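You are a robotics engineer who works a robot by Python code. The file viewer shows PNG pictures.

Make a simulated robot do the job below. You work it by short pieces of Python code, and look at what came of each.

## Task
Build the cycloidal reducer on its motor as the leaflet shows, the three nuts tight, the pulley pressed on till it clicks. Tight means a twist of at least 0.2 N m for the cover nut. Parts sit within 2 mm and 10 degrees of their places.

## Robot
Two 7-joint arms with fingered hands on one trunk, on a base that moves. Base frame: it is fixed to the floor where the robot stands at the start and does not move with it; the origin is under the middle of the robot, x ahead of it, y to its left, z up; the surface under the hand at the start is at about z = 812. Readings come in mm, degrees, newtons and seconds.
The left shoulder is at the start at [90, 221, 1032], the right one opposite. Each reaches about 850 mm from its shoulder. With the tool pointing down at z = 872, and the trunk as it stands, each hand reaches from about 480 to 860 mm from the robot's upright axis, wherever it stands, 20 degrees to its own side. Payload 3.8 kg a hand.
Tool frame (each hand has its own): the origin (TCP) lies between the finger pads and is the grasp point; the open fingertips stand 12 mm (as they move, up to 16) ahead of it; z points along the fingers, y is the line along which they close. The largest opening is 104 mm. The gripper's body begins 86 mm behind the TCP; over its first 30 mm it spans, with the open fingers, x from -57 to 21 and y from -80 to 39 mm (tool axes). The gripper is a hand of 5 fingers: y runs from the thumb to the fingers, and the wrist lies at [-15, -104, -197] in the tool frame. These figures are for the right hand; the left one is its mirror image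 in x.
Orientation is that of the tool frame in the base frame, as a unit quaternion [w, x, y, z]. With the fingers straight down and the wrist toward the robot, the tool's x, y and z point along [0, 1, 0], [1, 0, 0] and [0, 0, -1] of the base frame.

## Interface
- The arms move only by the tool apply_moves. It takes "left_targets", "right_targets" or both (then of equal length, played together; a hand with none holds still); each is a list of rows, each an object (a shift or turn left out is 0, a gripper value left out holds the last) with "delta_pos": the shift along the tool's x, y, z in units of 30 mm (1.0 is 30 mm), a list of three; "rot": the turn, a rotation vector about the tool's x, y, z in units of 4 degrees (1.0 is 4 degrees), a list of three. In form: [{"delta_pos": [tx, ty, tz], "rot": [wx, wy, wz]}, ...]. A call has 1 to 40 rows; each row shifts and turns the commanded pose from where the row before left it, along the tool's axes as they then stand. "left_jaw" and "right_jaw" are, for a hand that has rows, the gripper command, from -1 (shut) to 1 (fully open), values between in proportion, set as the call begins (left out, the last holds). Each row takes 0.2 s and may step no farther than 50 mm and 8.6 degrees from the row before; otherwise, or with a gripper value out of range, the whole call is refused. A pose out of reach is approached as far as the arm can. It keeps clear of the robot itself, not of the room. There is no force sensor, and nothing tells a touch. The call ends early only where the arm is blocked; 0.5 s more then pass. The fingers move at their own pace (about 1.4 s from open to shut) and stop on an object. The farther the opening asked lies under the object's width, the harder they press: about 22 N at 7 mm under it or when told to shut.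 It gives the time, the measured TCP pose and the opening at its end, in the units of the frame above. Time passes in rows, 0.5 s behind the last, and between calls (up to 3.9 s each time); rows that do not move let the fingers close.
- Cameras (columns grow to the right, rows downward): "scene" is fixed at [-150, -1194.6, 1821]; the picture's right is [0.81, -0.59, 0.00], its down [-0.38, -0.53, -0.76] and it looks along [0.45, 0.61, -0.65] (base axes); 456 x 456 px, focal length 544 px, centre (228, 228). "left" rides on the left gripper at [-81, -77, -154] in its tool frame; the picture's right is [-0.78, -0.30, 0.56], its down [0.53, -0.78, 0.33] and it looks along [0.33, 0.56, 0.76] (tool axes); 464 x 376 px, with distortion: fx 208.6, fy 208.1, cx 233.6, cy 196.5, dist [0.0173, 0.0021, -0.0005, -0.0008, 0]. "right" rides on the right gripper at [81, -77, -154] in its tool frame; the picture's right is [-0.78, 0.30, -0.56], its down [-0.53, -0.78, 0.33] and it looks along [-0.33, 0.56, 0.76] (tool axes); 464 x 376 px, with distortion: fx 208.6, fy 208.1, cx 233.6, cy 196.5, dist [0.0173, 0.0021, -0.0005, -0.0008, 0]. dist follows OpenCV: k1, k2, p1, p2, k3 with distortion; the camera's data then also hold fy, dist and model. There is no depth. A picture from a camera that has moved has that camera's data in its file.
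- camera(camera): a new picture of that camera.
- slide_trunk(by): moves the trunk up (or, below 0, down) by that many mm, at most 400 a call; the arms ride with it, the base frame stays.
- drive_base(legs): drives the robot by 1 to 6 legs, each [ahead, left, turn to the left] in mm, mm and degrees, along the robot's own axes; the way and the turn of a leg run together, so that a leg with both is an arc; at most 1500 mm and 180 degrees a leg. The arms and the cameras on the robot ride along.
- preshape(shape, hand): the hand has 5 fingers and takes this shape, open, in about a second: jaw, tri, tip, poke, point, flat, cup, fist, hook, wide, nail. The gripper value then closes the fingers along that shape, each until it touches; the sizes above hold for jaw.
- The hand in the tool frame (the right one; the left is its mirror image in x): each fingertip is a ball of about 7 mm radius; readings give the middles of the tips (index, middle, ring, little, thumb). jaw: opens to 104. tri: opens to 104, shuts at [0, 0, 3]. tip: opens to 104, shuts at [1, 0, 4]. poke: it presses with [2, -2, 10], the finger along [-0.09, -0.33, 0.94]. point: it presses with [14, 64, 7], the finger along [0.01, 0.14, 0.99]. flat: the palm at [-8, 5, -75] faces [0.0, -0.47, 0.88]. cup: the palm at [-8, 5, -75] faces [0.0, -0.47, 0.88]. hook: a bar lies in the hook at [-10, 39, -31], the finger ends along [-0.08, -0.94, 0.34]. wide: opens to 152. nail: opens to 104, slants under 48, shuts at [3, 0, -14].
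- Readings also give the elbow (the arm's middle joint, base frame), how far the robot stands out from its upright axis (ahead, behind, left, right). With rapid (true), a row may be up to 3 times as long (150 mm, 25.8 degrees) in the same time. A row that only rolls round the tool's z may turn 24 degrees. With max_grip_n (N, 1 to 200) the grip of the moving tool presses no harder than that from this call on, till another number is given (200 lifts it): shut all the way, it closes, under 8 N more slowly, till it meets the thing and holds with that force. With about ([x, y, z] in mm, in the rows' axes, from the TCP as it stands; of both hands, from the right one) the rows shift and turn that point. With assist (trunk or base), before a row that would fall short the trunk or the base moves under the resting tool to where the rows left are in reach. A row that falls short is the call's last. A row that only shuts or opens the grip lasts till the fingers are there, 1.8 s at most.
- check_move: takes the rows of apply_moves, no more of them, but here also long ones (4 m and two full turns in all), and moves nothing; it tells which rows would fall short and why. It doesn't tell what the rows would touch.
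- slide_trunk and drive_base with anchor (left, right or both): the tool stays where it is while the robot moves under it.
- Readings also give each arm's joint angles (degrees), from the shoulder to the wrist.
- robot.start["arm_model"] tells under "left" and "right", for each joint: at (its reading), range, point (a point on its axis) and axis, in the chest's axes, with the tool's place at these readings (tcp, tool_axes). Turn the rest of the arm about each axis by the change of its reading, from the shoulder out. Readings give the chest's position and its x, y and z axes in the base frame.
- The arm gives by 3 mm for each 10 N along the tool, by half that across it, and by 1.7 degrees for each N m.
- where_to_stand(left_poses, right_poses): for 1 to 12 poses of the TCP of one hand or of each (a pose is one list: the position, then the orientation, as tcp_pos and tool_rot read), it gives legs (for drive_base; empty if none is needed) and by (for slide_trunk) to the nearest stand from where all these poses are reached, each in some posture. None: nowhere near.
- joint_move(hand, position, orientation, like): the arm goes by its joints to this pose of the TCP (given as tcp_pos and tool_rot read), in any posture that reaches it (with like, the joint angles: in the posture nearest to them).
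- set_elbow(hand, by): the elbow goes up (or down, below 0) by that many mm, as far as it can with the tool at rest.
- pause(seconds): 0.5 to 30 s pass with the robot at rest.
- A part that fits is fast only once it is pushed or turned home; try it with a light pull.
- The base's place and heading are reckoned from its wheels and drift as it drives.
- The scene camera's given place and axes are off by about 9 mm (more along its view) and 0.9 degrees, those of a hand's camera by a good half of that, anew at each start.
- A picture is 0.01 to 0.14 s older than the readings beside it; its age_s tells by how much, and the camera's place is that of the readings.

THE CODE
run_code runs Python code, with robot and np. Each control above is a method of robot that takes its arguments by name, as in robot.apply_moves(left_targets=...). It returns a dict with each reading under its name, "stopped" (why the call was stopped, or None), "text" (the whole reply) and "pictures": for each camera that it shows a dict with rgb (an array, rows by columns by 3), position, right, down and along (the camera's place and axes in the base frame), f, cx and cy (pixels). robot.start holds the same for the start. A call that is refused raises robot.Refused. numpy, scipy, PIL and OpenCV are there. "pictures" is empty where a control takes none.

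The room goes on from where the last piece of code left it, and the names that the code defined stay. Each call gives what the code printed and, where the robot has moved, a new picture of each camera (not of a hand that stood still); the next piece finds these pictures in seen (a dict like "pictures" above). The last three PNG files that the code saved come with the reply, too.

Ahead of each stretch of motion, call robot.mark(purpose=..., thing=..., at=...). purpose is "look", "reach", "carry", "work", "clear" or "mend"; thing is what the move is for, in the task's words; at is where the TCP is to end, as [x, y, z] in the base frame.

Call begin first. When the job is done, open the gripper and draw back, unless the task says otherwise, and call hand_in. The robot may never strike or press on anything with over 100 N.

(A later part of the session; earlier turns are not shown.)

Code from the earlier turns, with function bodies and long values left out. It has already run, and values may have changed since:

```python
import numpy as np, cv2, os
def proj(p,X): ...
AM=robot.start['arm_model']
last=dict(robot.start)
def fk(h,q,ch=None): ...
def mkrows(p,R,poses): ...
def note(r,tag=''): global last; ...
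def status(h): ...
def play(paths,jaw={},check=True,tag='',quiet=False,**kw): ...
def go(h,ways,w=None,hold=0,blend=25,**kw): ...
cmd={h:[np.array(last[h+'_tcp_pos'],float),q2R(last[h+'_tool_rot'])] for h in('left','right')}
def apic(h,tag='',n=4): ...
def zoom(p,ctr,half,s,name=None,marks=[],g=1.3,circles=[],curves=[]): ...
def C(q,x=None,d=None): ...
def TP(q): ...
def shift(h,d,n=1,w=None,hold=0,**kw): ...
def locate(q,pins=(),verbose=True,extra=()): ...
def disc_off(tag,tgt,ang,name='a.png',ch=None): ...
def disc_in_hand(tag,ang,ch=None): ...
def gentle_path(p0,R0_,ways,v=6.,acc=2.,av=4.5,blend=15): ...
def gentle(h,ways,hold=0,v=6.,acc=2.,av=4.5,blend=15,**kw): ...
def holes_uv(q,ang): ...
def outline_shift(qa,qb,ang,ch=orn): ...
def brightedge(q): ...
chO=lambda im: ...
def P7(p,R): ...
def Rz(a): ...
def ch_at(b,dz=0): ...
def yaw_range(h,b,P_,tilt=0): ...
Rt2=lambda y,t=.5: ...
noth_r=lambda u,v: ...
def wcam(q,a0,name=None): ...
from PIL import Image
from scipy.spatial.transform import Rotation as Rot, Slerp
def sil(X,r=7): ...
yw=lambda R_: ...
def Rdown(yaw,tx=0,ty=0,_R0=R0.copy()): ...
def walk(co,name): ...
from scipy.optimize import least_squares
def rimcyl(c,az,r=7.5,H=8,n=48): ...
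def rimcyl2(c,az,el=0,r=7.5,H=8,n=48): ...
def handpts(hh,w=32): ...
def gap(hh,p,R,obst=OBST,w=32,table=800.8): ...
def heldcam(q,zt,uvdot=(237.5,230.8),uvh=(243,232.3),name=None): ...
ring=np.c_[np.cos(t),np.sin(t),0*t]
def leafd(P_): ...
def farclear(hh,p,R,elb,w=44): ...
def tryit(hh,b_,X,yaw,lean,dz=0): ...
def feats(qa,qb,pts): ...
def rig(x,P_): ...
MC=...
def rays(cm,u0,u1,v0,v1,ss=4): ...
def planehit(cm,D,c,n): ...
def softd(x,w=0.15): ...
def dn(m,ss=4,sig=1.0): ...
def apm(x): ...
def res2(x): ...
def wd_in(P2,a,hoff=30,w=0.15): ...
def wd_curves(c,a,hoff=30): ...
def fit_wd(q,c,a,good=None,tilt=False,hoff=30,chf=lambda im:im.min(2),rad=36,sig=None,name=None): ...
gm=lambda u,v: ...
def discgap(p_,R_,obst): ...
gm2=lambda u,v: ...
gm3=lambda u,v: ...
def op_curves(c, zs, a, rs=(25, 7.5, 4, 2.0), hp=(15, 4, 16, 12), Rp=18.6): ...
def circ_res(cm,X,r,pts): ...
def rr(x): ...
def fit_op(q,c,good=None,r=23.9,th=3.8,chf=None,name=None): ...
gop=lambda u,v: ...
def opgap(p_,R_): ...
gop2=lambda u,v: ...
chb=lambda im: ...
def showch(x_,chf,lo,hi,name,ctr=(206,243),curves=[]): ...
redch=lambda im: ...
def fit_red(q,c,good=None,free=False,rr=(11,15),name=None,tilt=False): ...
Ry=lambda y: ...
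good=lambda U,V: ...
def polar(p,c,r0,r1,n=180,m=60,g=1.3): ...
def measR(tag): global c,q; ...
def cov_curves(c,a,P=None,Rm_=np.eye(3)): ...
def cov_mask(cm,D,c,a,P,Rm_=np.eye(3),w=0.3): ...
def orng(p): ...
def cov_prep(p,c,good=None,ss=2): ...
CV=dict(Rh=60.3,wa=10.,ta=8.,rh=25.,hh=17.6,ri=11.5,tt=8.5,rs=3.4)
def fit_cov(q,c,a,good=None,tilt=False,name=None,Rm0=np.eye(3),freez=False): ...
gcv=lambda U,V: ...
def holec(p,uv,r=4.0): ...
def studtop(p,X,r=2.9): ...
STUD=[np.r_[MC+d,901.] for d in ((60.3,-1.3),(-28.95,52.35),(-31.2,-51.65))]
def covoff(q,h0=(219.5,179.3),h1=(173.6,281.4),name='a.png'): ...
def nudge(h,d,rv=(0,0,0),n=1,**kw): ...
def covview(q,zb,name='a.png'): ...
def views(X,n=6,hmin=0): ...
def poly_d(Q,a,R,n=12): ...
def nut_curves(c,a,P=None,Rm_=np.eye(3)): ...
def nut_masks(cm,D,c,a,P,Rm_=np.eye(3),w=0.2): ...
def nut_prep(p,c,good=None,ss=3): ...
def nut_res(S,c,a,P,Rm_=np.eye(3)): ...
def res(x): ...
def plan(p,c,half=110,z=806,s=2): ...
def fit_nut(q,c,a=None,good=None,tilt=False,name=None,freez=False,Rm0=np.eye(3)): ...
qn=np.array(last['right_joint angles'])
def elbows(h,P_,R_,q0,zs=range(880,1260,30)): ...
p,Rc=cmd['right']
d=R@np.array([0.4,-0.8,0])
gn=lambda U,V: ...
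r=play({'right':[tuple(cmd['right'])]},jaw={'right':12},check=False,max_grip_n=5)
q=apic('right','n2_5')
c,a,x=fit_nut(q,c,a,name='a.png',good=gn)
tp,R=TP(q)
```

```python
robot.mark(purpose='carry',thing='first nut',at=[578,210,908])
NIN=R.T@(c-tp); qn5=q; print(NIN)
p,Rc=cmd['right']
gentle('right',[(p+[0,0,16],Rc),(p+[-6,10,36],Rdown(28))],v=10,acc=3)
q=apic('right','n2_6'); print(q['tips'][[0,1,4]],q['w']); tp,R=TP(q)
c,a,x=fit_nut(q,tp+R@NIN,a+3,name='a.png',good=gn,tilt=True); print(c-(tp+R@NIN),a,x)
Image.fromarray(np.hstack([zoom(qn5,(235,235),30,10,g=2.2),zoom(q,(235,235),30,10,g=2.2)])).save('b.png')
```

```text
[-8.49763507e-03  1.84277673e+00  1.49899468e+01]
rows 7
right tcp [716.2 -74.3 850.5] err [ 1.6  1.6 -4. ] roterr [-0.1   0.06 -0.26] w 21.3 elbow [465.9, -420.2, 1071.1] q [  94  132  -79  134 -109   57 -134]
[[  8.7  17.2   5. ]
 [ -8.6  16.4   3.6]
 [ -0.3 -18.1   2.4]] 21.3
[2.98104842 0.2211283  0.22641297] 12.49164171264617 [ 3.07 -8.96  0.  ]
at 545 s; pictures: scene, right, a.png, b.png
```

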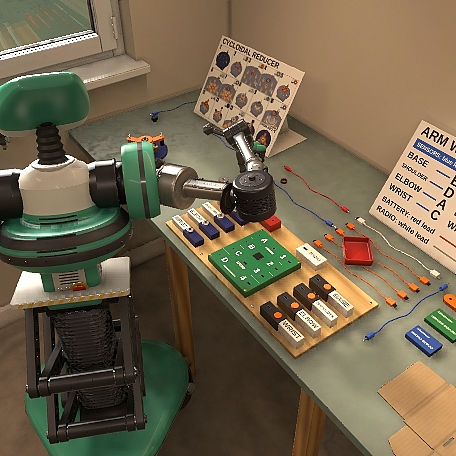

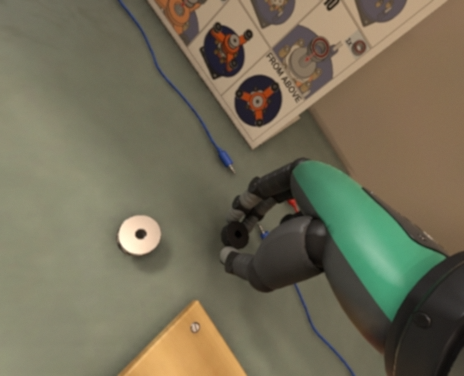

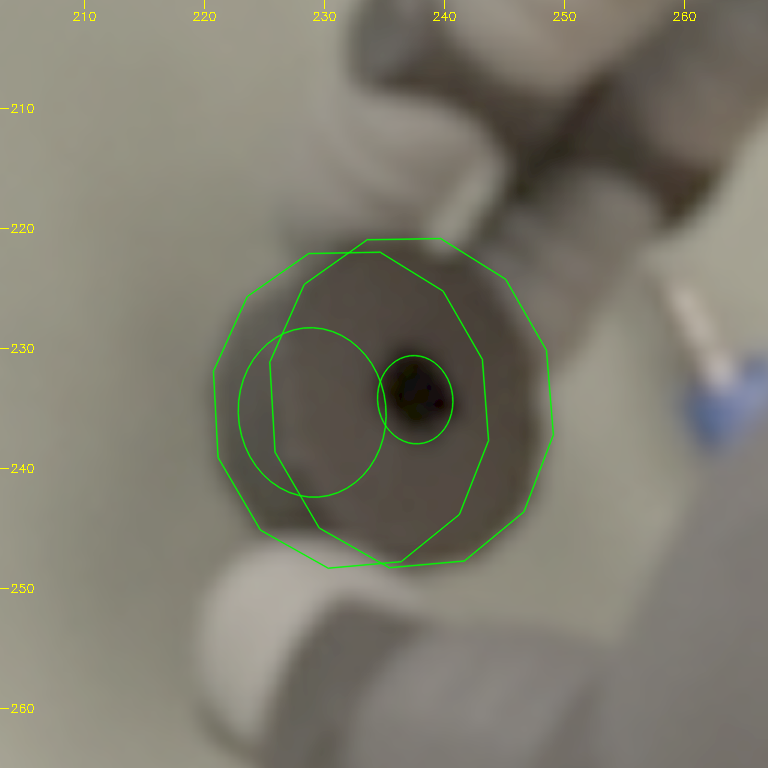

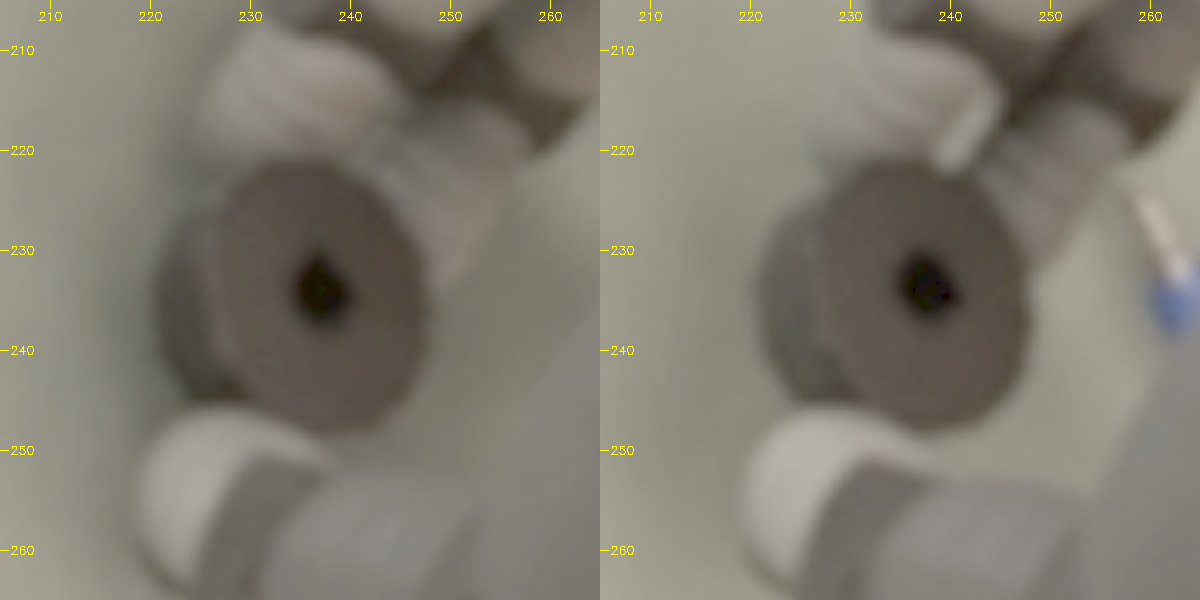

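```python
qn=np.array(last['right_joint angles'])
for y in (80,60,30,-60,-110):
    print(y)
    for e,qq in elbows('right',np.r_[STUD[0][:2],912],Rdown(y),qn,zs=range(900,1300,60)): print('  ',e,qq)
```

```text
80
   [ 595. -149.  900.] [  53.   52.   -9.  118. -118.   96. -164.]
   [ 616. -186.  960.] [  62.   67.  -25.  118. -108.   83. -159.]
   [ 621. -209. 1020.] [  91.   77.  -60.  118. -100.   71. -156.]
   [ 615. -221. 1080.] [ 151.   77. -124.  118.  -93.   60. -154.]
60
   [ 593. -136.  900.] [  56.   51.  -14.  122. -131.  103. -144.]
   [ 617. -171.  960.] [  67.   65.  -30.  122. -120.   92. -136.]
   [ 623. -193. 1020.] [  94.   74.  -62.  122. -113.   81. -131.]
   [ 617. -206. 1080.] [ 143.   75. -115.  122. -106.   70. -127.]
   [ 601. -210. 1135.] [ 170.   67. -146.  122.  -99.   60. -124.]
30
   [ 614. -124.  960.] [  76.   57.  -41.  121. -133.  111. -108.]
   [ 624. -145. 1020.] [  99.   65.  -67.  121. -123.  102. -100.]
   [ 620. -158. 1080.] [ 130.   66. -101.  121. -114.   92.  -94.]
   [ 603. -165. 1140.] [ 156.   60. -131.  121. -106.   81.  -90.]
-60
   [ 524.  -23. 1200.] [ 150.   25. -143.   85.  -60.  104.  -23.]
-110
at 545 s; pictures: none, as the robot has not moved
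```

```python
Rn=Rdown(78); Ph=np.r_[STUD[0][:2],908.]-Rn@NIN-np.array([2,2.5,-3.5])
ways=[(np.array([680,20,915.]),Rdown(45)),(np.r_[Ph[:2]+[12,-30],Ph[2]+5],Rdown(74)),(Ph,Rn)]
path=gentle_path(*cmd['right'],ways,24,5,5.5,25); print(len(path)); print(robot.check_move(right_targets=mkrows(*cmd['right'],path))['text'])
r=play({'right':path[:10]})
if last['right_elbow'][2]>1010:
    r=play({'right':path[10:]})
    q=apic('right','n2_7'); print(q['tips'][[0,1,4]],q['w']); locate(q)
    zoom(q,(225,238),36,12,'a.png',g=1.8,curves=[STUD[0]+3*ring,STUD[0]+3*ring-[0,0,13.7]]+cov_curves(np.r_[MC,879.3],-1.1)[4:5]);
```

```text
18
every row is in reach
right fingertips at the last pose, as now bent (base frame): [[574.0, 226.0, 917.0], [590.0, 222.0, 918.0], [601.0, 197.0, 985.0], [612.0, 194.0, 991.0], [574.0, 190.0, 920.0]]
right tcp [645.8  84.  915.4] err [ 2.3  2.5 -6.1] roterr [-0.11  0.03 -0.42] w 21.3 elbow [571.0, -335.4, 1052.3] q [  93  105  -62  130  -99   69 -144]
right tcp [579.4 204.1 922.1] err [ 4.  -1.7 -4.4] roterr [ 0.09 -0.24 -0.29] w 18.8 elbow [625.1, -211.9, 1025.5] q [  92   77  -59  119 -101   73 -153]
[[  8.9  16.7   4.6]
 [ -8.6  15.    2.8]
 [  0.  -19.    3.4]] 18.8
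locate [-1.26 -0.37 -0.72 -0.15 -0.02  0.01] rim pts 123 med 0.17 pins []
at 549 s; pictures: scene, right, a.png
```

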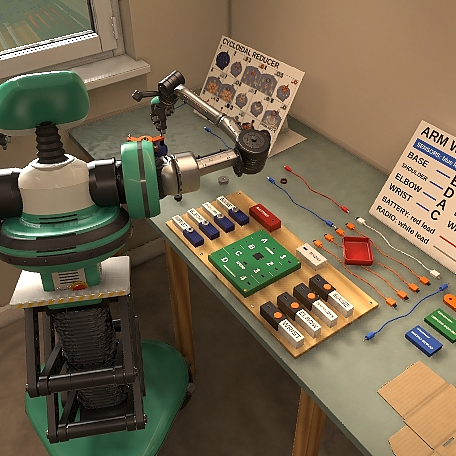

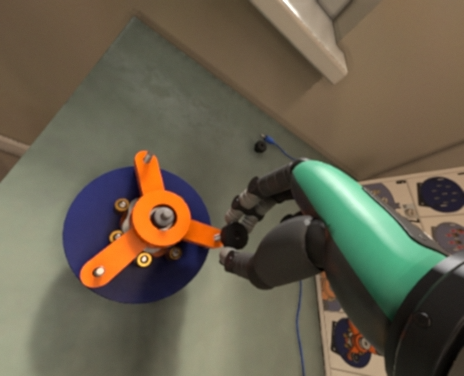

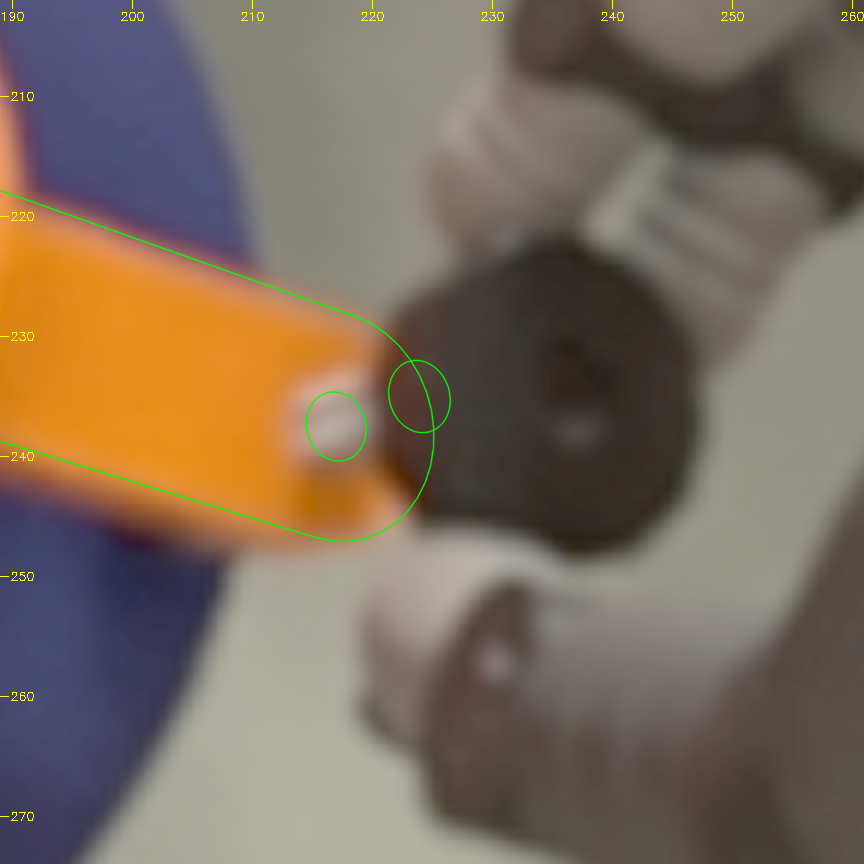

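```python
def nutoff(q,k,NIN_,name='a.png',others=True):
    locate(q,verbose=False)
    ex=[]
    if others:
        for j in range(3):
            if j!=k and j not in DONE:
                u=proj(C(q),STUD[j])
                if 10<u[0]<454 and 10<u[1]<366 and ((u[0]<205) if q['hand']=='right' else (u[0]>259)):
                    u2=studtop(q,STUD[j]); print('stud',j,'px res',(u2-u).round(2))
    tp,R=TP(q); nb=tp+R@NIN_; print('d',q['d'].round(2),'nut bottom',nb.round(2),'off',(nb-STUD[k]).round(2),'axis',R[:2,2].round(3))
    if name:
        cur=cov_curves(np.r_[MC,879.3],-1.1)
        Image.fromarray(np.hstack([zoom(q,nb+[0,0,5],30,11,g=1.8,curves=[STUD[k]+3*ring,STUD[k]+3*ring-[0,0,13.7],cur[4+3*k]]+[cu for cu in nut_curves(nb,0)[2:]]+[nb+[0,0,16.6]+12.4*ring]),zoom(q,nb+[0,0,5],30,11,g=2.2)])).save(name)
    return nb-STUD[k]
DONE=[]
e=nutoff(q,0,NIN)
cur=cov_curves(np.r_[MC,879.3],-1.1,CV)
zoom(q,np.r_[MC,887],85,5,'b.png',curves=cur[:2]+[cu for i,cu in enumerate(cur[4:]) if i%3!=1]+[s+3*ring for s in STUD],g=1.1);
```

```text
stud 1 px res [-4.19 -4.61]
stud 2 px res [-0.29  0.23]
d [-1.26 -0.37 -0.72 -0.15 -0.02  0.01] nut bottom [578.52 206.91 906.61] off [ 0.68 -3.19  5.61] axis [ 0.005 -0.002]
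at 549 s; pictures: a.png, b.png
```

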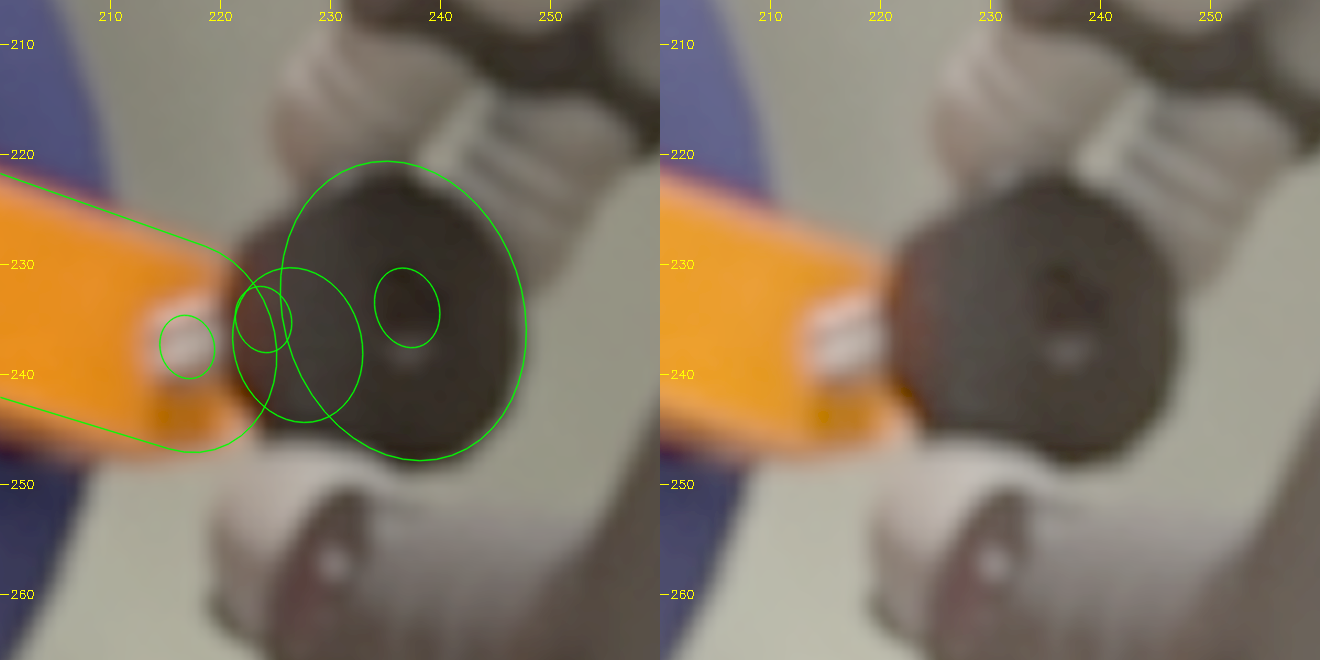

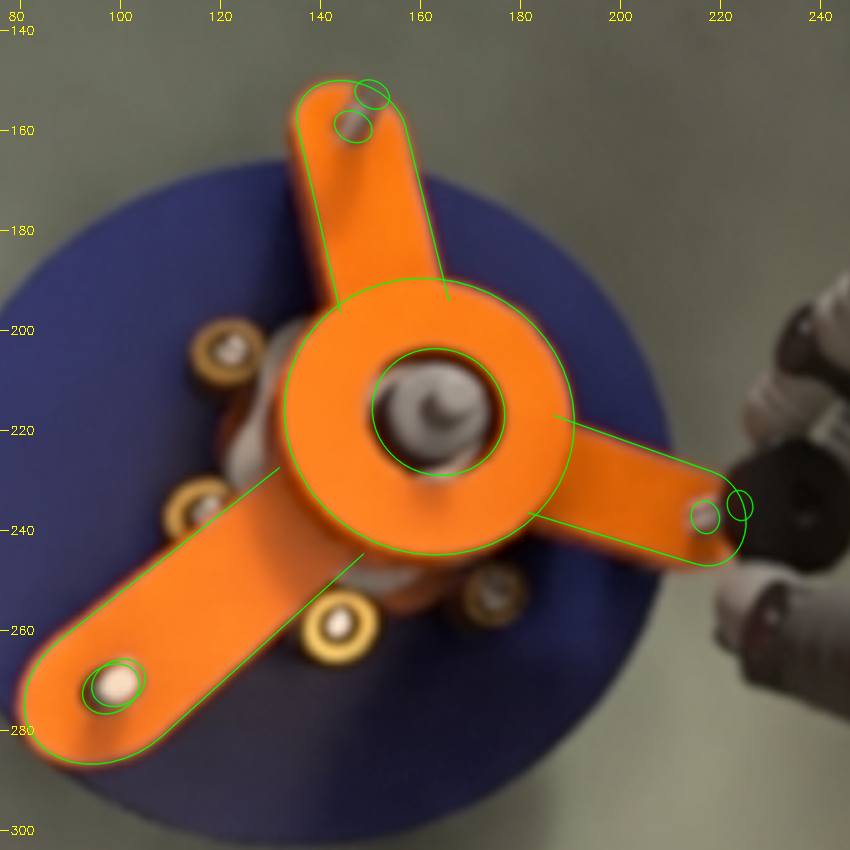

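```python
NIN=NIN+[0,-0.35,0]
nudge('right',[-0.6,3.2,-3.0],n=2)
q=apic('right','n2_8'); e=nutoff(q,0,NIN,others=False)
```

```text
right tcp [578.8 210.6 919.3] err [ 4.   1.6 -4.2] roterr [ 0.09 -0.24 -0.29] w 18.8 elbow [622.4, -207.0, 1026.2] q [  91   77  -59  118 -102   73 -153]
d [-0.63 -1.02  0.87 -0.22 -0.    0.02] nut bottom [578.03 210.77 904.32] off [0.2  0.67 3.32] axis [ 0.004 -0.003]
at 550 s; pictures: scene, right, a.png
```

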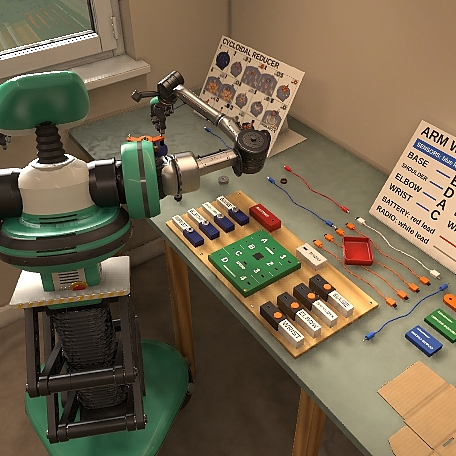

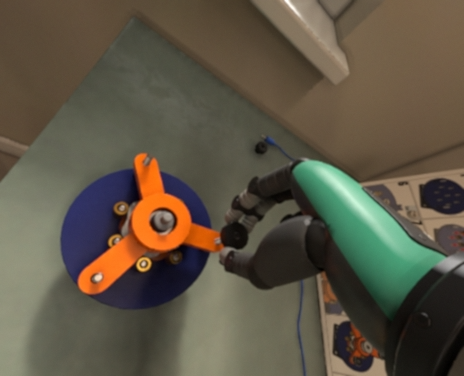

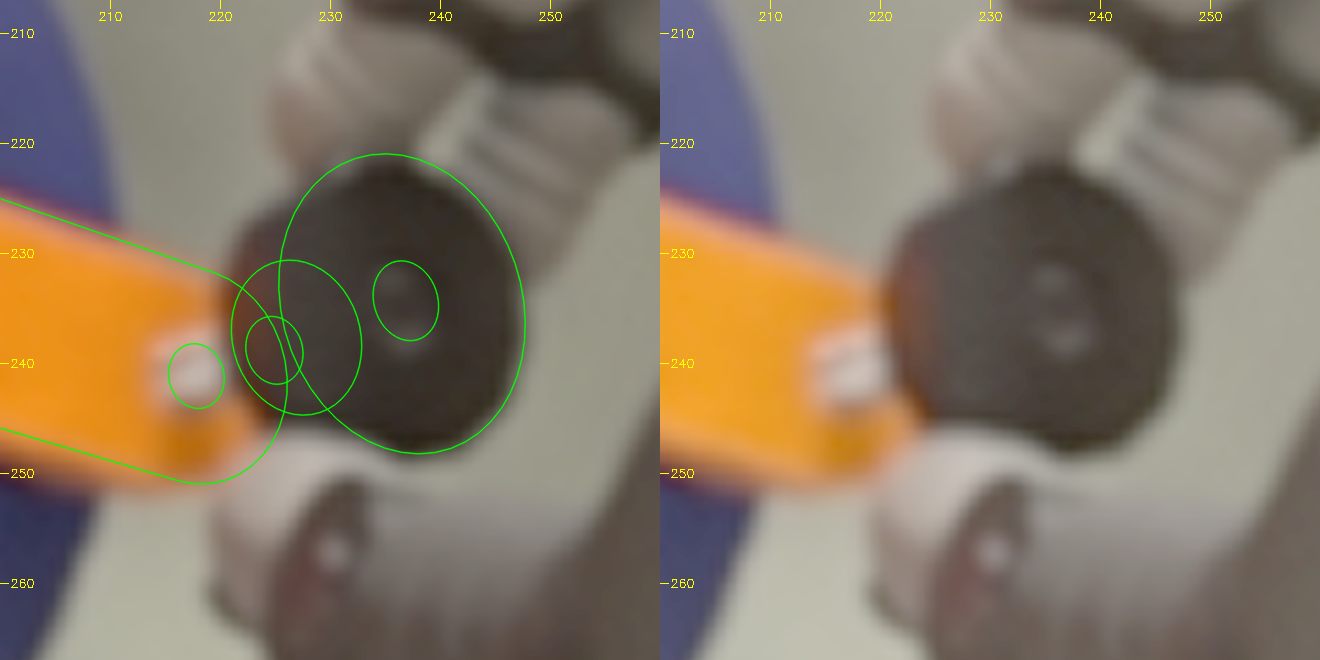

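```python
nudge('right',[0,-0.2,-6.0],n=3)
q=apic('right','n2_9'); print(q['tips'][[0,1,4]]); e=nutoff(q,0,NIN,others=False)
```

```text
right tcp [577.9 212.3 911.9] err [ 3.1  3.5 -5.6] roterr [ 0.09 -0.24 -0.29] w 20.2 elbow [620.3, -206.4, 1023.6] q [  91   77  -59  119 -103   72 -153]
[[  8.9  16.7   4.6]
 [ -8.6  15.    2.8]
 [  0.  -19.    3.4]]
d [-0.07 -1.34  0.23 -0.14 -0.04  0.02] nut bottom [577.61 211.72 898.06] off [-0.22  1.62 -2.94] axis [ 0.004 -0.003]
at 551 s; pictures: scene, right, a.png
```

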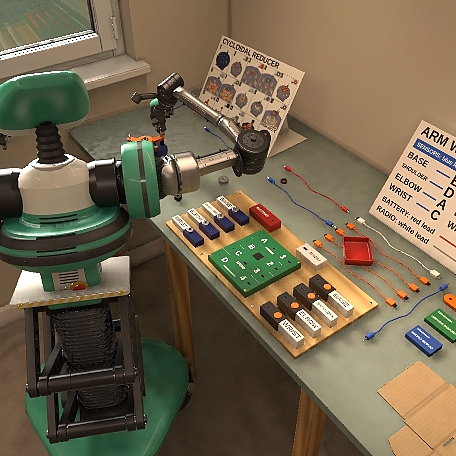

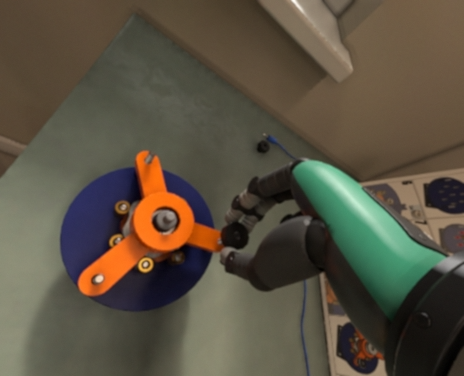

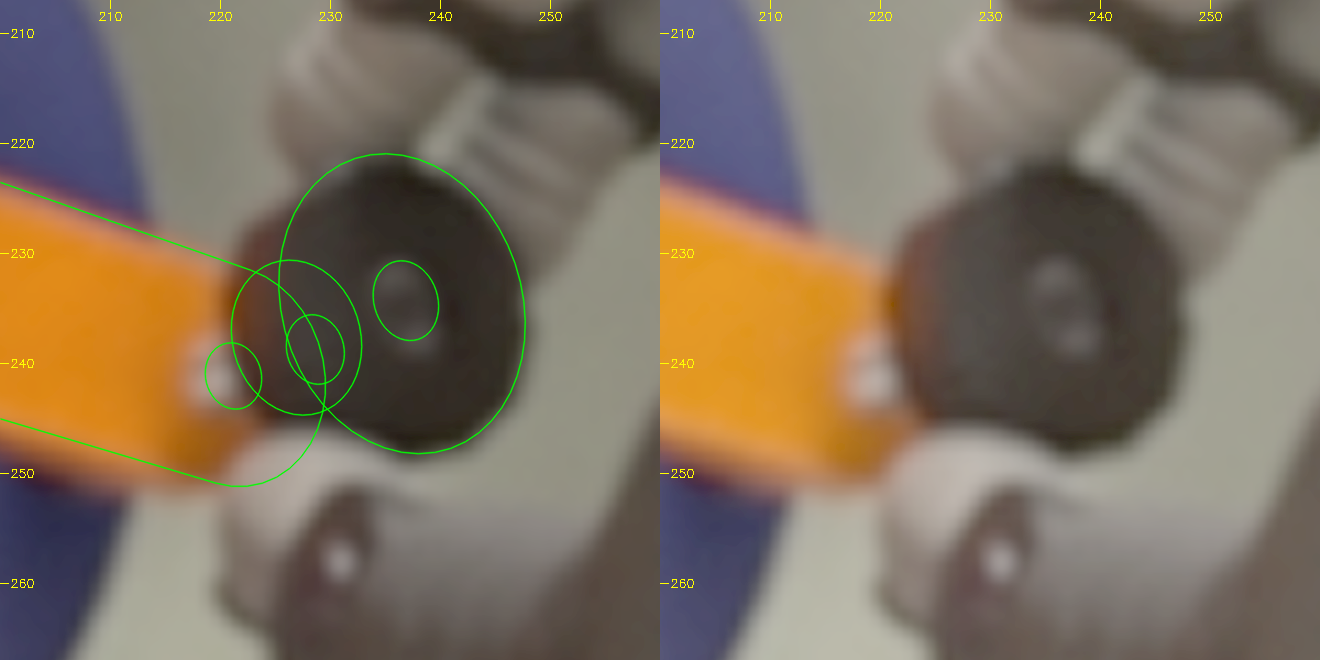

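```python
nudge('right',[0.1,-1.0,-3.5],n=2)
q=apic('right','n2_10'); print(q['tips'][[0,1,4]]); e=nutoff(q,0,NIN,others=False)
```

```text
right tcp [577.  210.1 910.5] err [ 2.1  2.3 -3.5] roterr [ 0.09 -0.24 -0.29] w 21.9 elbow [622.7, -208.9, 1023.1] q [  90   77  -60  119 -103   72 -152]
[[  7.8  16.6   3.6]
 [ -7.6  15.9   2.9]
 [  0.  -19.    3.4]]
d [-0.57 -0.38 -0.51 -0.15 -0.04  0.01] nut bottom [577.13 210.7  894.92] off [-0.7   0.6  -6.08] axis [ 0.006 -0.002]
at 553 s; pictures: scene, right, a.png
```

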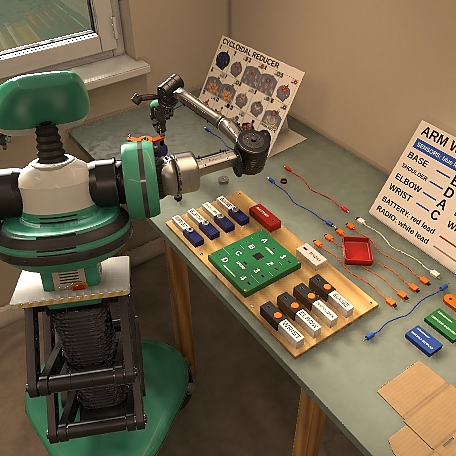

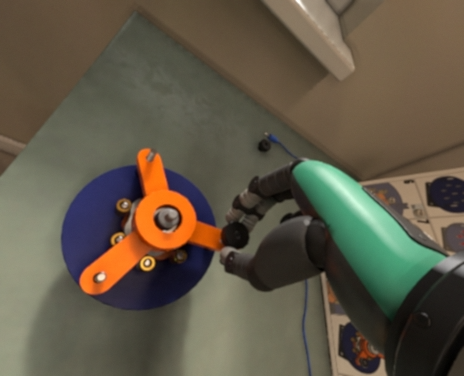

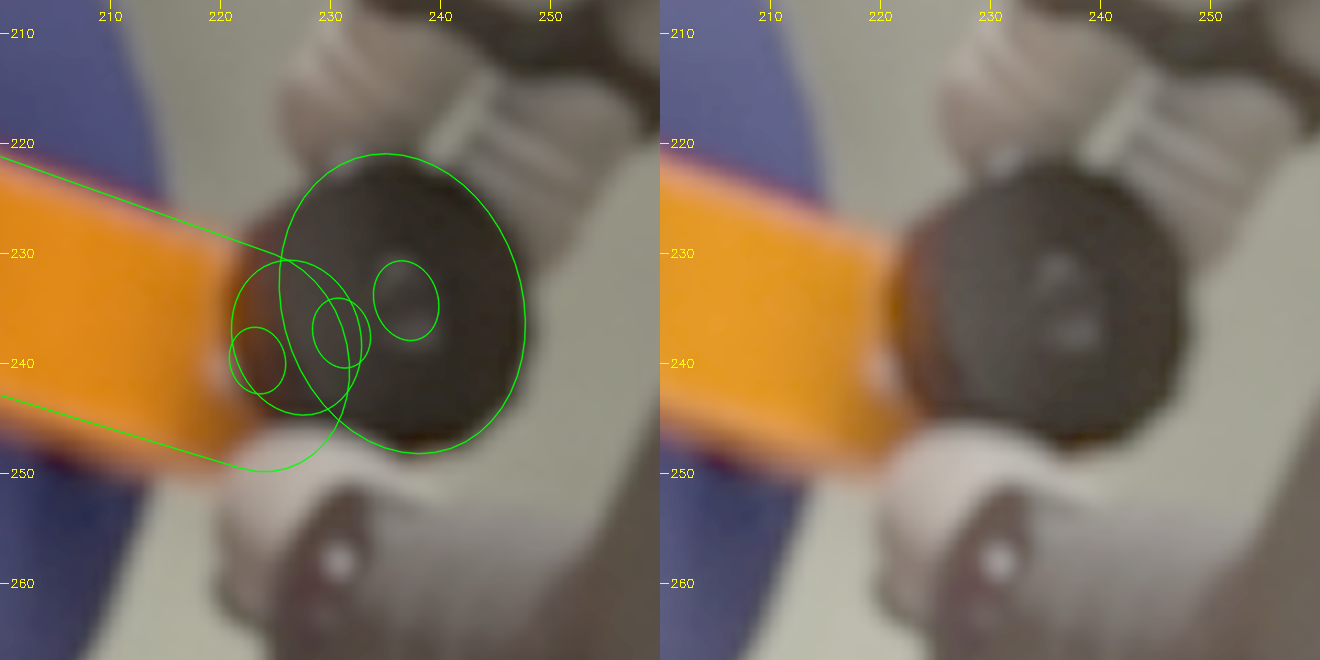

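```python
nudge('right',[0.4,-0.3,-3.5],n=2)
q=apic('right','n2_11'); print(q['tips'][[0,1,4]]); e=nutoff(q,0,NIN,others=False)
```

```text
right tcp [577.4 210.6 905. ] err [ 2.1  3.1 -5.5] roterr [ 0.09 -0.24 -0.29] w 21.1 elbow [621.4, -213.8, 1022.6] q [  90   77  -60  119 -103   71 -152]
[[  8.4  17.2   4. ]
 [ -8.5  15.9   3.3]
 [ -0.2 -17.8   3.1]]
d [-0.46 -1.07  0.03 -0.31 -0.    0.02] nut bottom [577.43 210.48 890.31] off [ -0.41   0.38 -10.69] axis [ 0.004 -0.005]
at 554 s; pictures: scene, right, a.png
```

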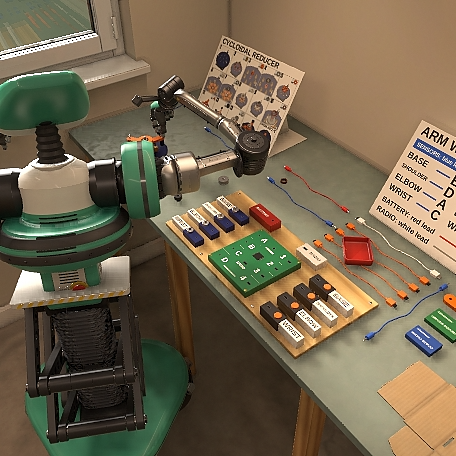

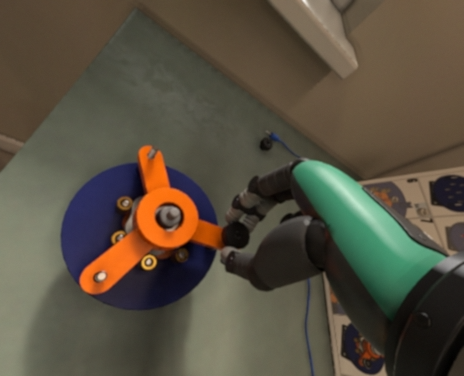

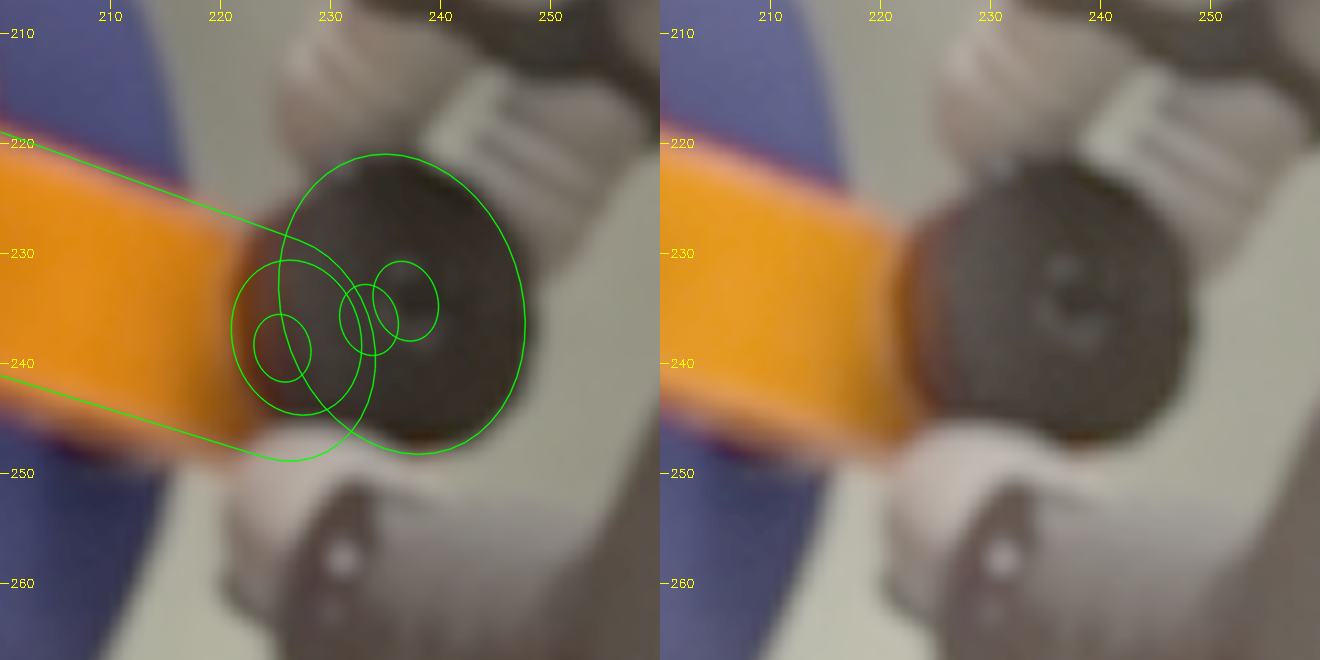

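```python
nudge('right',[0.2,-0.2,-2.6],n=1)
q=apic('right','n2_12'); print(q['tips'][[0,1,4]]); e=nutoff(q,0,NIN,others=False)
```

```text
right tcp [579.2 209.3 903.5] err [ 3.7  2.  -4.4] roterr [ 0.22 -0.14 -0.29] w 19.9 elbow [621.4, -213.8, 1022.6] q [  90   78  -60  119 -104   70 -152]
[[  8.4  17.2   4. ]
 [ -9.1  15.7   3.8]
 [ -0.2 -17.8   3.1]]
d [-1.17 -0.6  -0.23 -0.18 -0.04  0.01] nut bottom [577.46 210.45 888.68] off [ -0.37   0.35 -12.32] axis [ 0.005 -0.001]
at 554 s; pictures: scene, a.png
```

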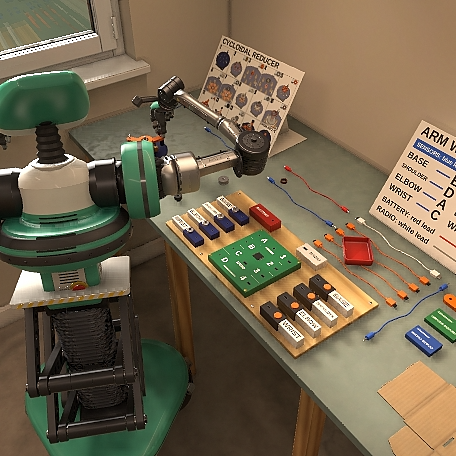

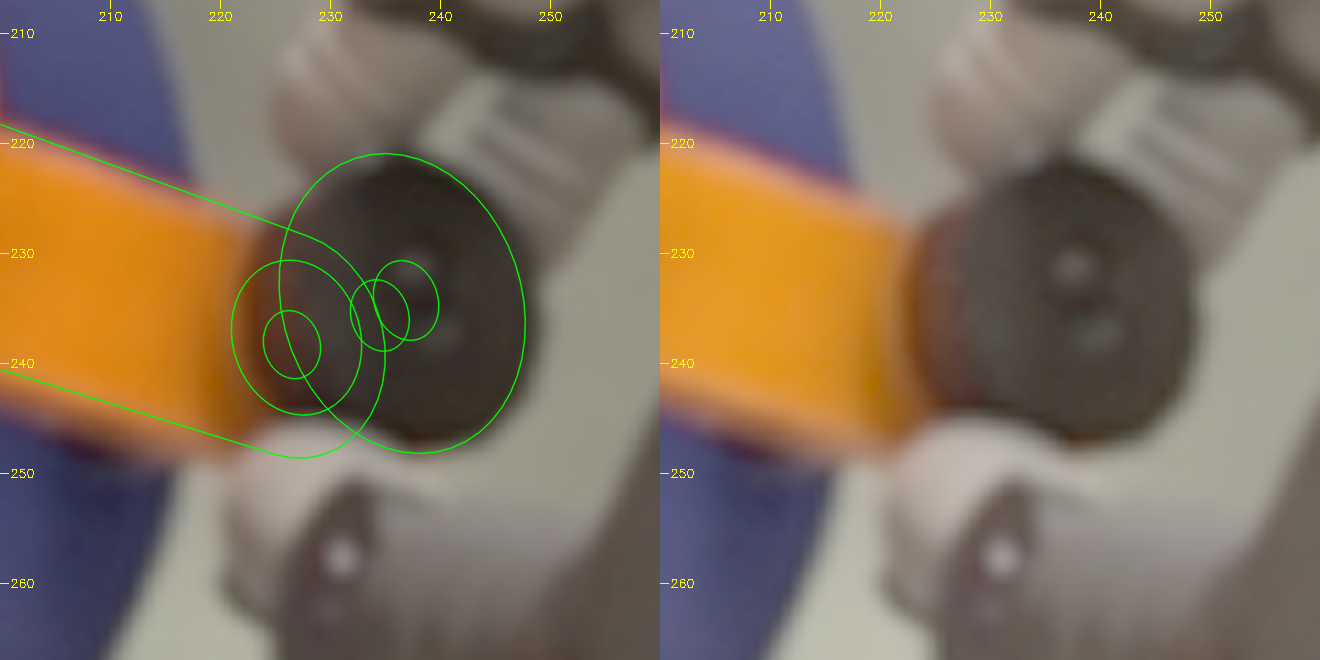

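```python
def turnpath(h,ang,axis_t,dz=0.,step=8.2,dxy=(0,0)):
    p,R=cmd[h]; A=p+R@axis_t; n=int(np.ceil(abs(ang)/step))+1
    wts=np.ones(n); wts[0]=wts[-1]=0.5
    s=np.cumsum(wts)/wts.sum(); out=[]
    for f in s:
        Rz=Rot.from_rotvec([0,0,np.radians(ang*f)]).as_matrix(); out.append((A+Rz@(p-A)+np.r_[dxy,dz]*f,Rz@R))
    return out
def nutview(q,k,name='a.png',zb=887.3):
    locate(q,verbose=False); tp,R=TP(q); c_=np.r_[STUD[k][:2],zb]; print('stud axis in tool',(R.T@(c_-tp)).round(2),'yaw',yw(R),'tips',q['tips'][[0,1,4]].tolist(),q['w'])
    Image.fromarray(np.hstack([zoom(q,(232,235),30,11,g=1.8,curves=[c_+[0,0,16.6]+12.4*ring,c_+[0,0,16.6]+3.3*ring,c_+[0,0,7]+12.4*ring]),zoom(q,(232,235),30,11,g=2.2)])).save(name)
robot.mark(purpose='work',thing='first nut',at=[578,210,902])
path=turnpath('right',-90,NIN,dz=-0.5)
r=play({'right':path},max_grip_n=10,jaw={'right':10})
q=apic('right','n2_13'); nutview(q,0)
```

```text
right tcp [577.  209.2 902.2] err [ 2.6  0.1 -5.2] roterr [-0.18 -0.14 -0.34] w 20.2 elbow [606.8, -81.4, 1083.8] q [ 123   51  -98  108 -109  115  -55]
stud axis in tool [-0.    0.81 15.35] yaw -12.2 tips [[8.7, 16.2, 4.0], [-8.5, 16.0, 2.8], [0.3, -17.5, 3.3]] 20.2
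at 557 s; pictures: scene, right, a.png
```

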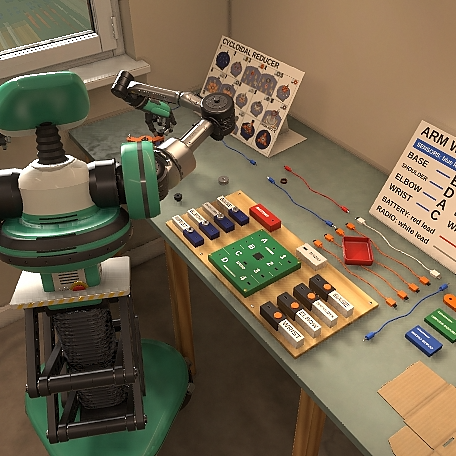

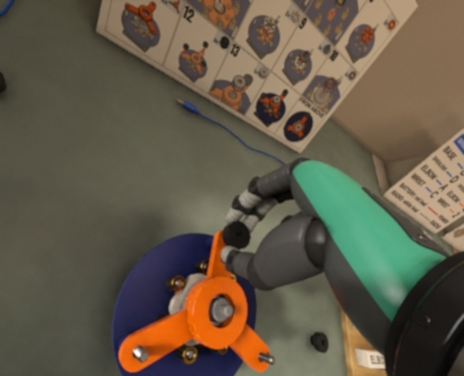

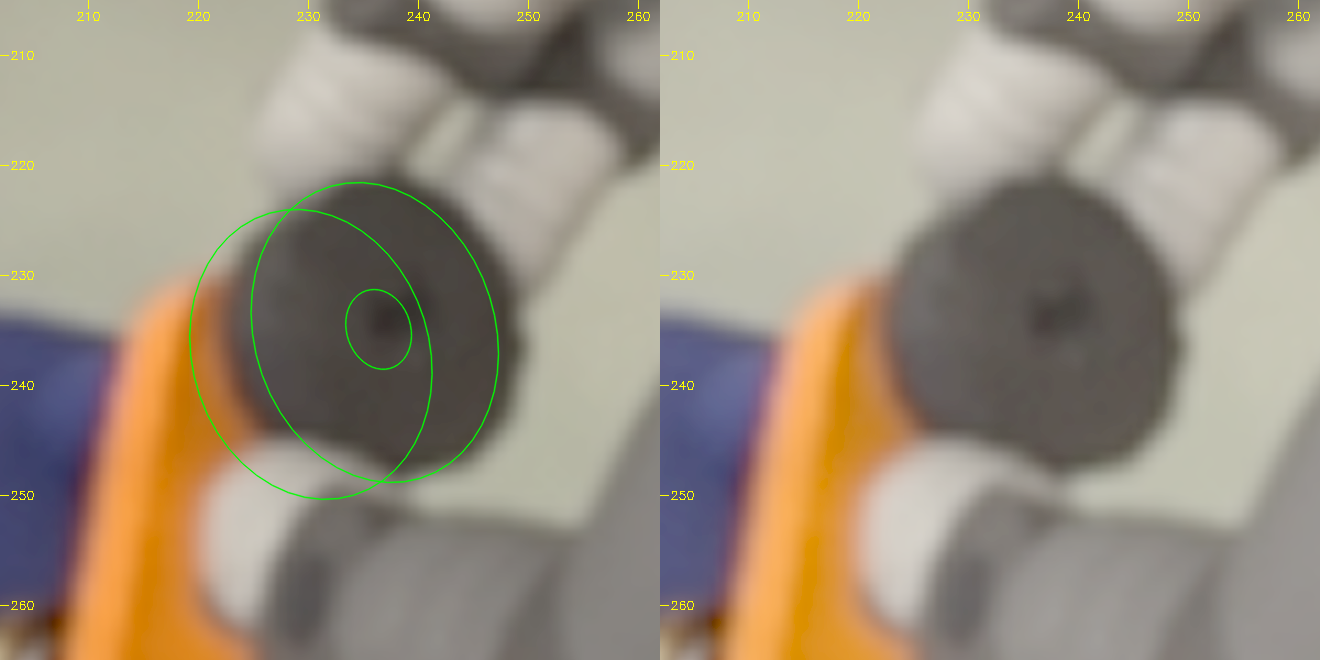

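```python
path=turnpath('right',-102,NIN,dz=0.5,dxy=(0.1,0.6))
r=play({'right':path})
q=apic('right','n2_14'); nutview(q,0)
```

```text
right tcp [578.6 212.9 902.6] err [ 2.   2.2 -5.3] roterr [ 0.04 -0.36 -0.37] w 19.0 elbow [551.8, -9.6, 1144.0] q [ 136   30 -132   65  -43  114   21]
stud axis in tool [-0.09  1.07 15.95] yaw -114.3 tips [[10.1, 16.3, 4.1], [-8.5, 16.0, 2.8], [0.3, -17.5, 3.3]] 19.0
at 561 s; pictures: scene, right, a.png
```

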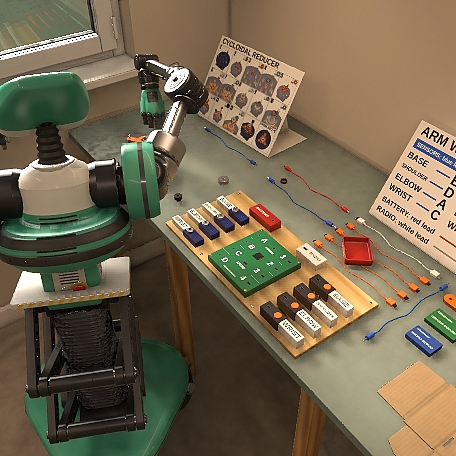

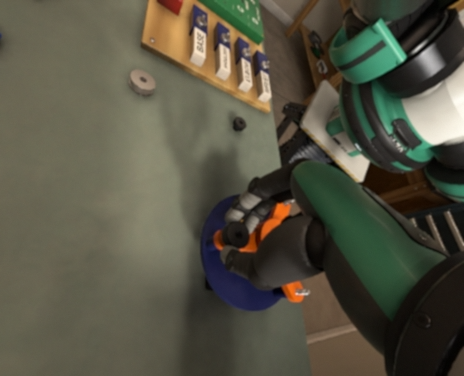

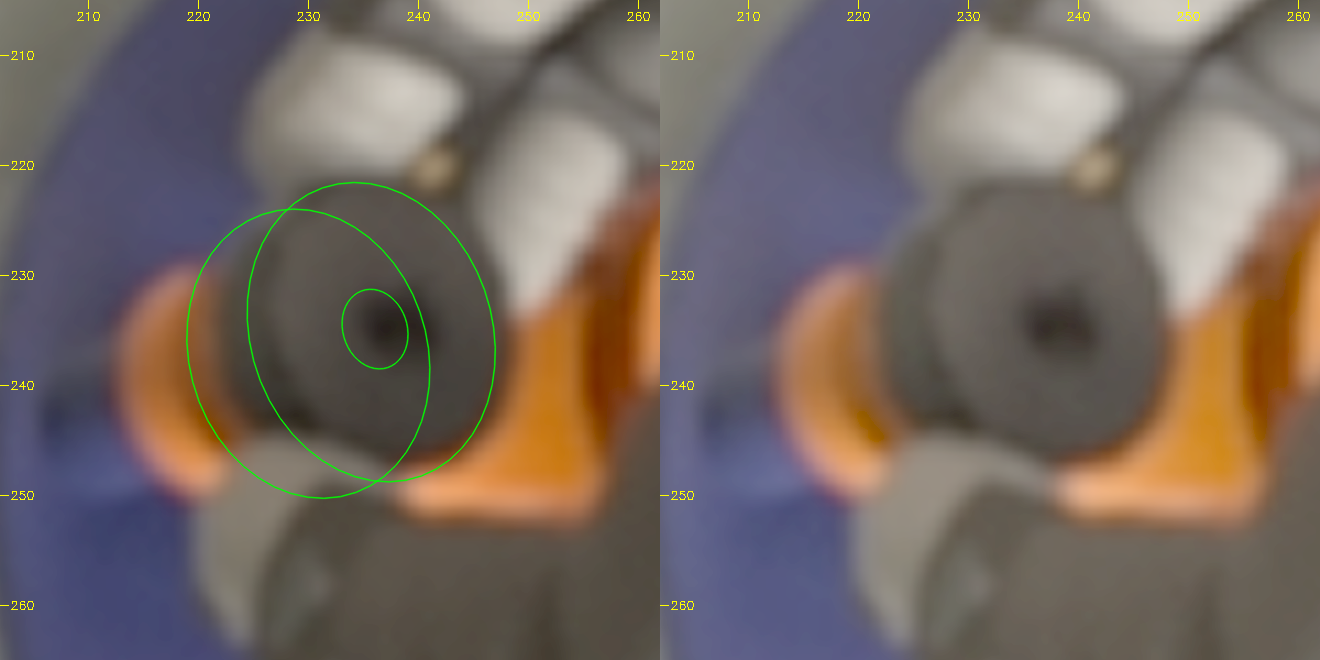

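```python
def rewind(h,pend,yend,w=34,step=13.):
    p,R=cmd[h]; y0=yw(R); ang=yend-y0; pm=(p+pend)/2
    n=int(np.ceil((abs(ang)-24)/step)); ys=np.r_[4,12,12+(abs(ang)-24)*np.arange(1,n+1)/n,abs(ang)-4,abs(ang)]*np.sign(ang)
    ps=[(p+pm)/2,pm]+[pm]*n+[(pm+pend)/2,pend]
    play({h:[(p,R)]},jaw={h:w},check=False,quiet=True)
    return play({h:[(P_,Rot.from_rotvec([0,0,np.radians(y)]).as_matrix()@R) for P_,y in zip(ps,ys)]})
print(cmd['right'][0], yw(cmd['right'][1]))
P78=np.array([575.6,207.3,908.6])
r=rewind('right',P78,78)
q=apic('right','n2_15'); nutview(q,0)
```

```text
[576.57676012 210.71880186 907.88994685] -114.0
right tcp [578.3 209.5 902.1] err [ 2.7  2.2 -6.5] roterr [-0.01 -0.11 -0.4 ] w 34.4 elbow [616.5, -221.0, 1066.8] q [ 142   78 -115  120  -97   62 -150]
stud axis in tool [-0.68  1.98 16.45] yaw 77.6 tips [[9.0, 24.7, 4.1], [-8.6, 24.1, 2.8], [-0.2, -24.9, 2.6]] 34.4
at 566 s; pictures: scene, right, a.png
```

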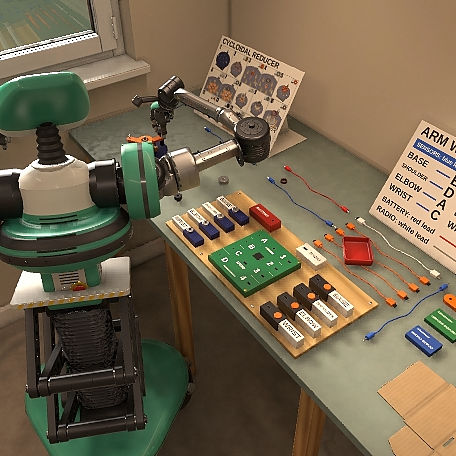

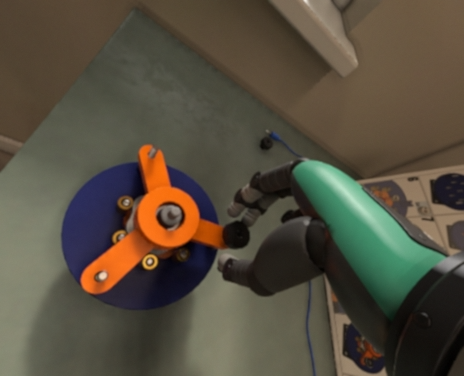

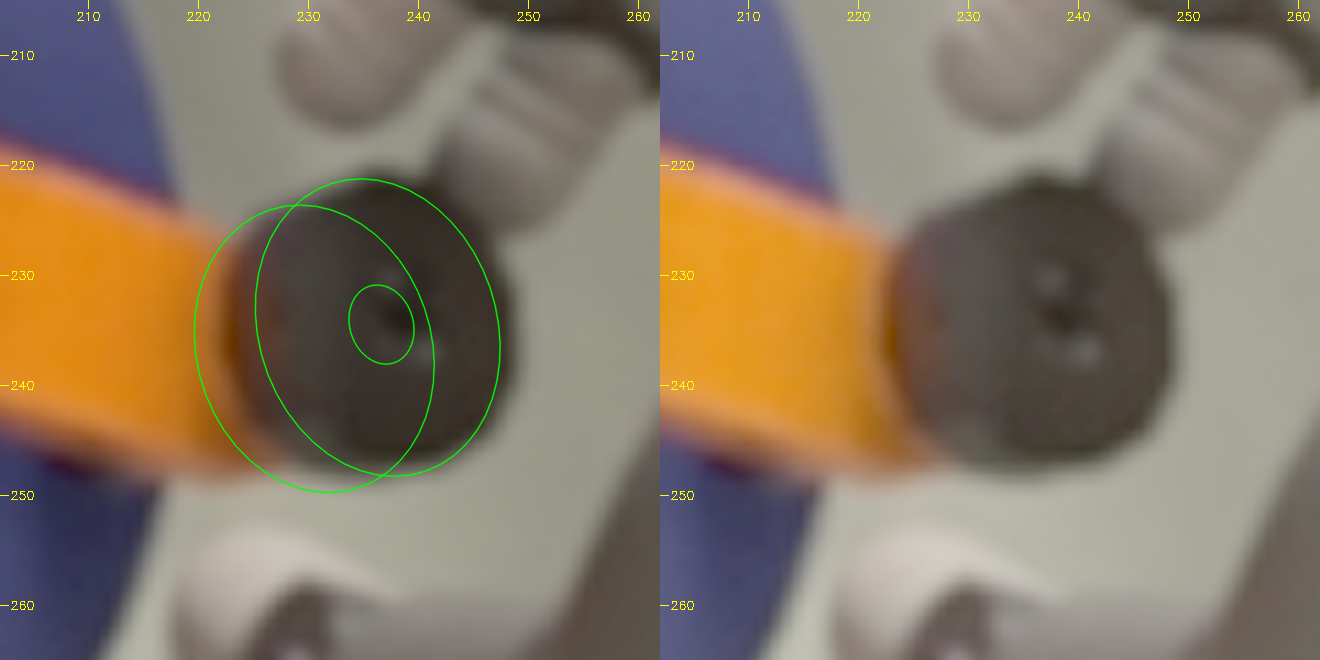

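```python
r=play({'right':[tuple(cmd['right'])]},jaw={'right':10},check=False,max_grip_n=16)
q=apic('right','n2_16'); nutview(q,0,'b.png')
r=play({'right':turnpath('right',-96,NIN,dz=0.,dxy=(0,0.5))})
q=apic('right','n2_17'); nutview(q,0)
```

```text
right tcp [577.8 209.4 903.2] err [ 2.2  2.1 -5.4] roterr [ 0.    0.   -0.74] w 21.6 elbow [616.5, -221.0, 1066.8] q [ 142   78 -115  120  -97   62 -150]
stud axis in tool [-0.53  2.14 15.24] yaw 77.4 tips [[9.1, 17.5, 3.8], [-9.2, 17.3, 2.8], [-0.3, -15.3, 2.1]] 21.6
right tcp [577.  211.9 903.4] err [ 2.5  2.2 -5.2] roterr [ 0.13 -0.19 -0.39] w 19.2 elbow [591.5, -76.8, 1136.3] q [ 138   46 -117  106  -97  108  -48]
stud axis in tool [ 0.3   1.57 15.43] yaw -18.3 tips [[9.2, 16.0, 3.7], [-8.8, 15.9, 3.0], [-0.3, -15.3, 2.1]] 19.2
at 570 s; pictures: scene, right, b.png, a.png
```

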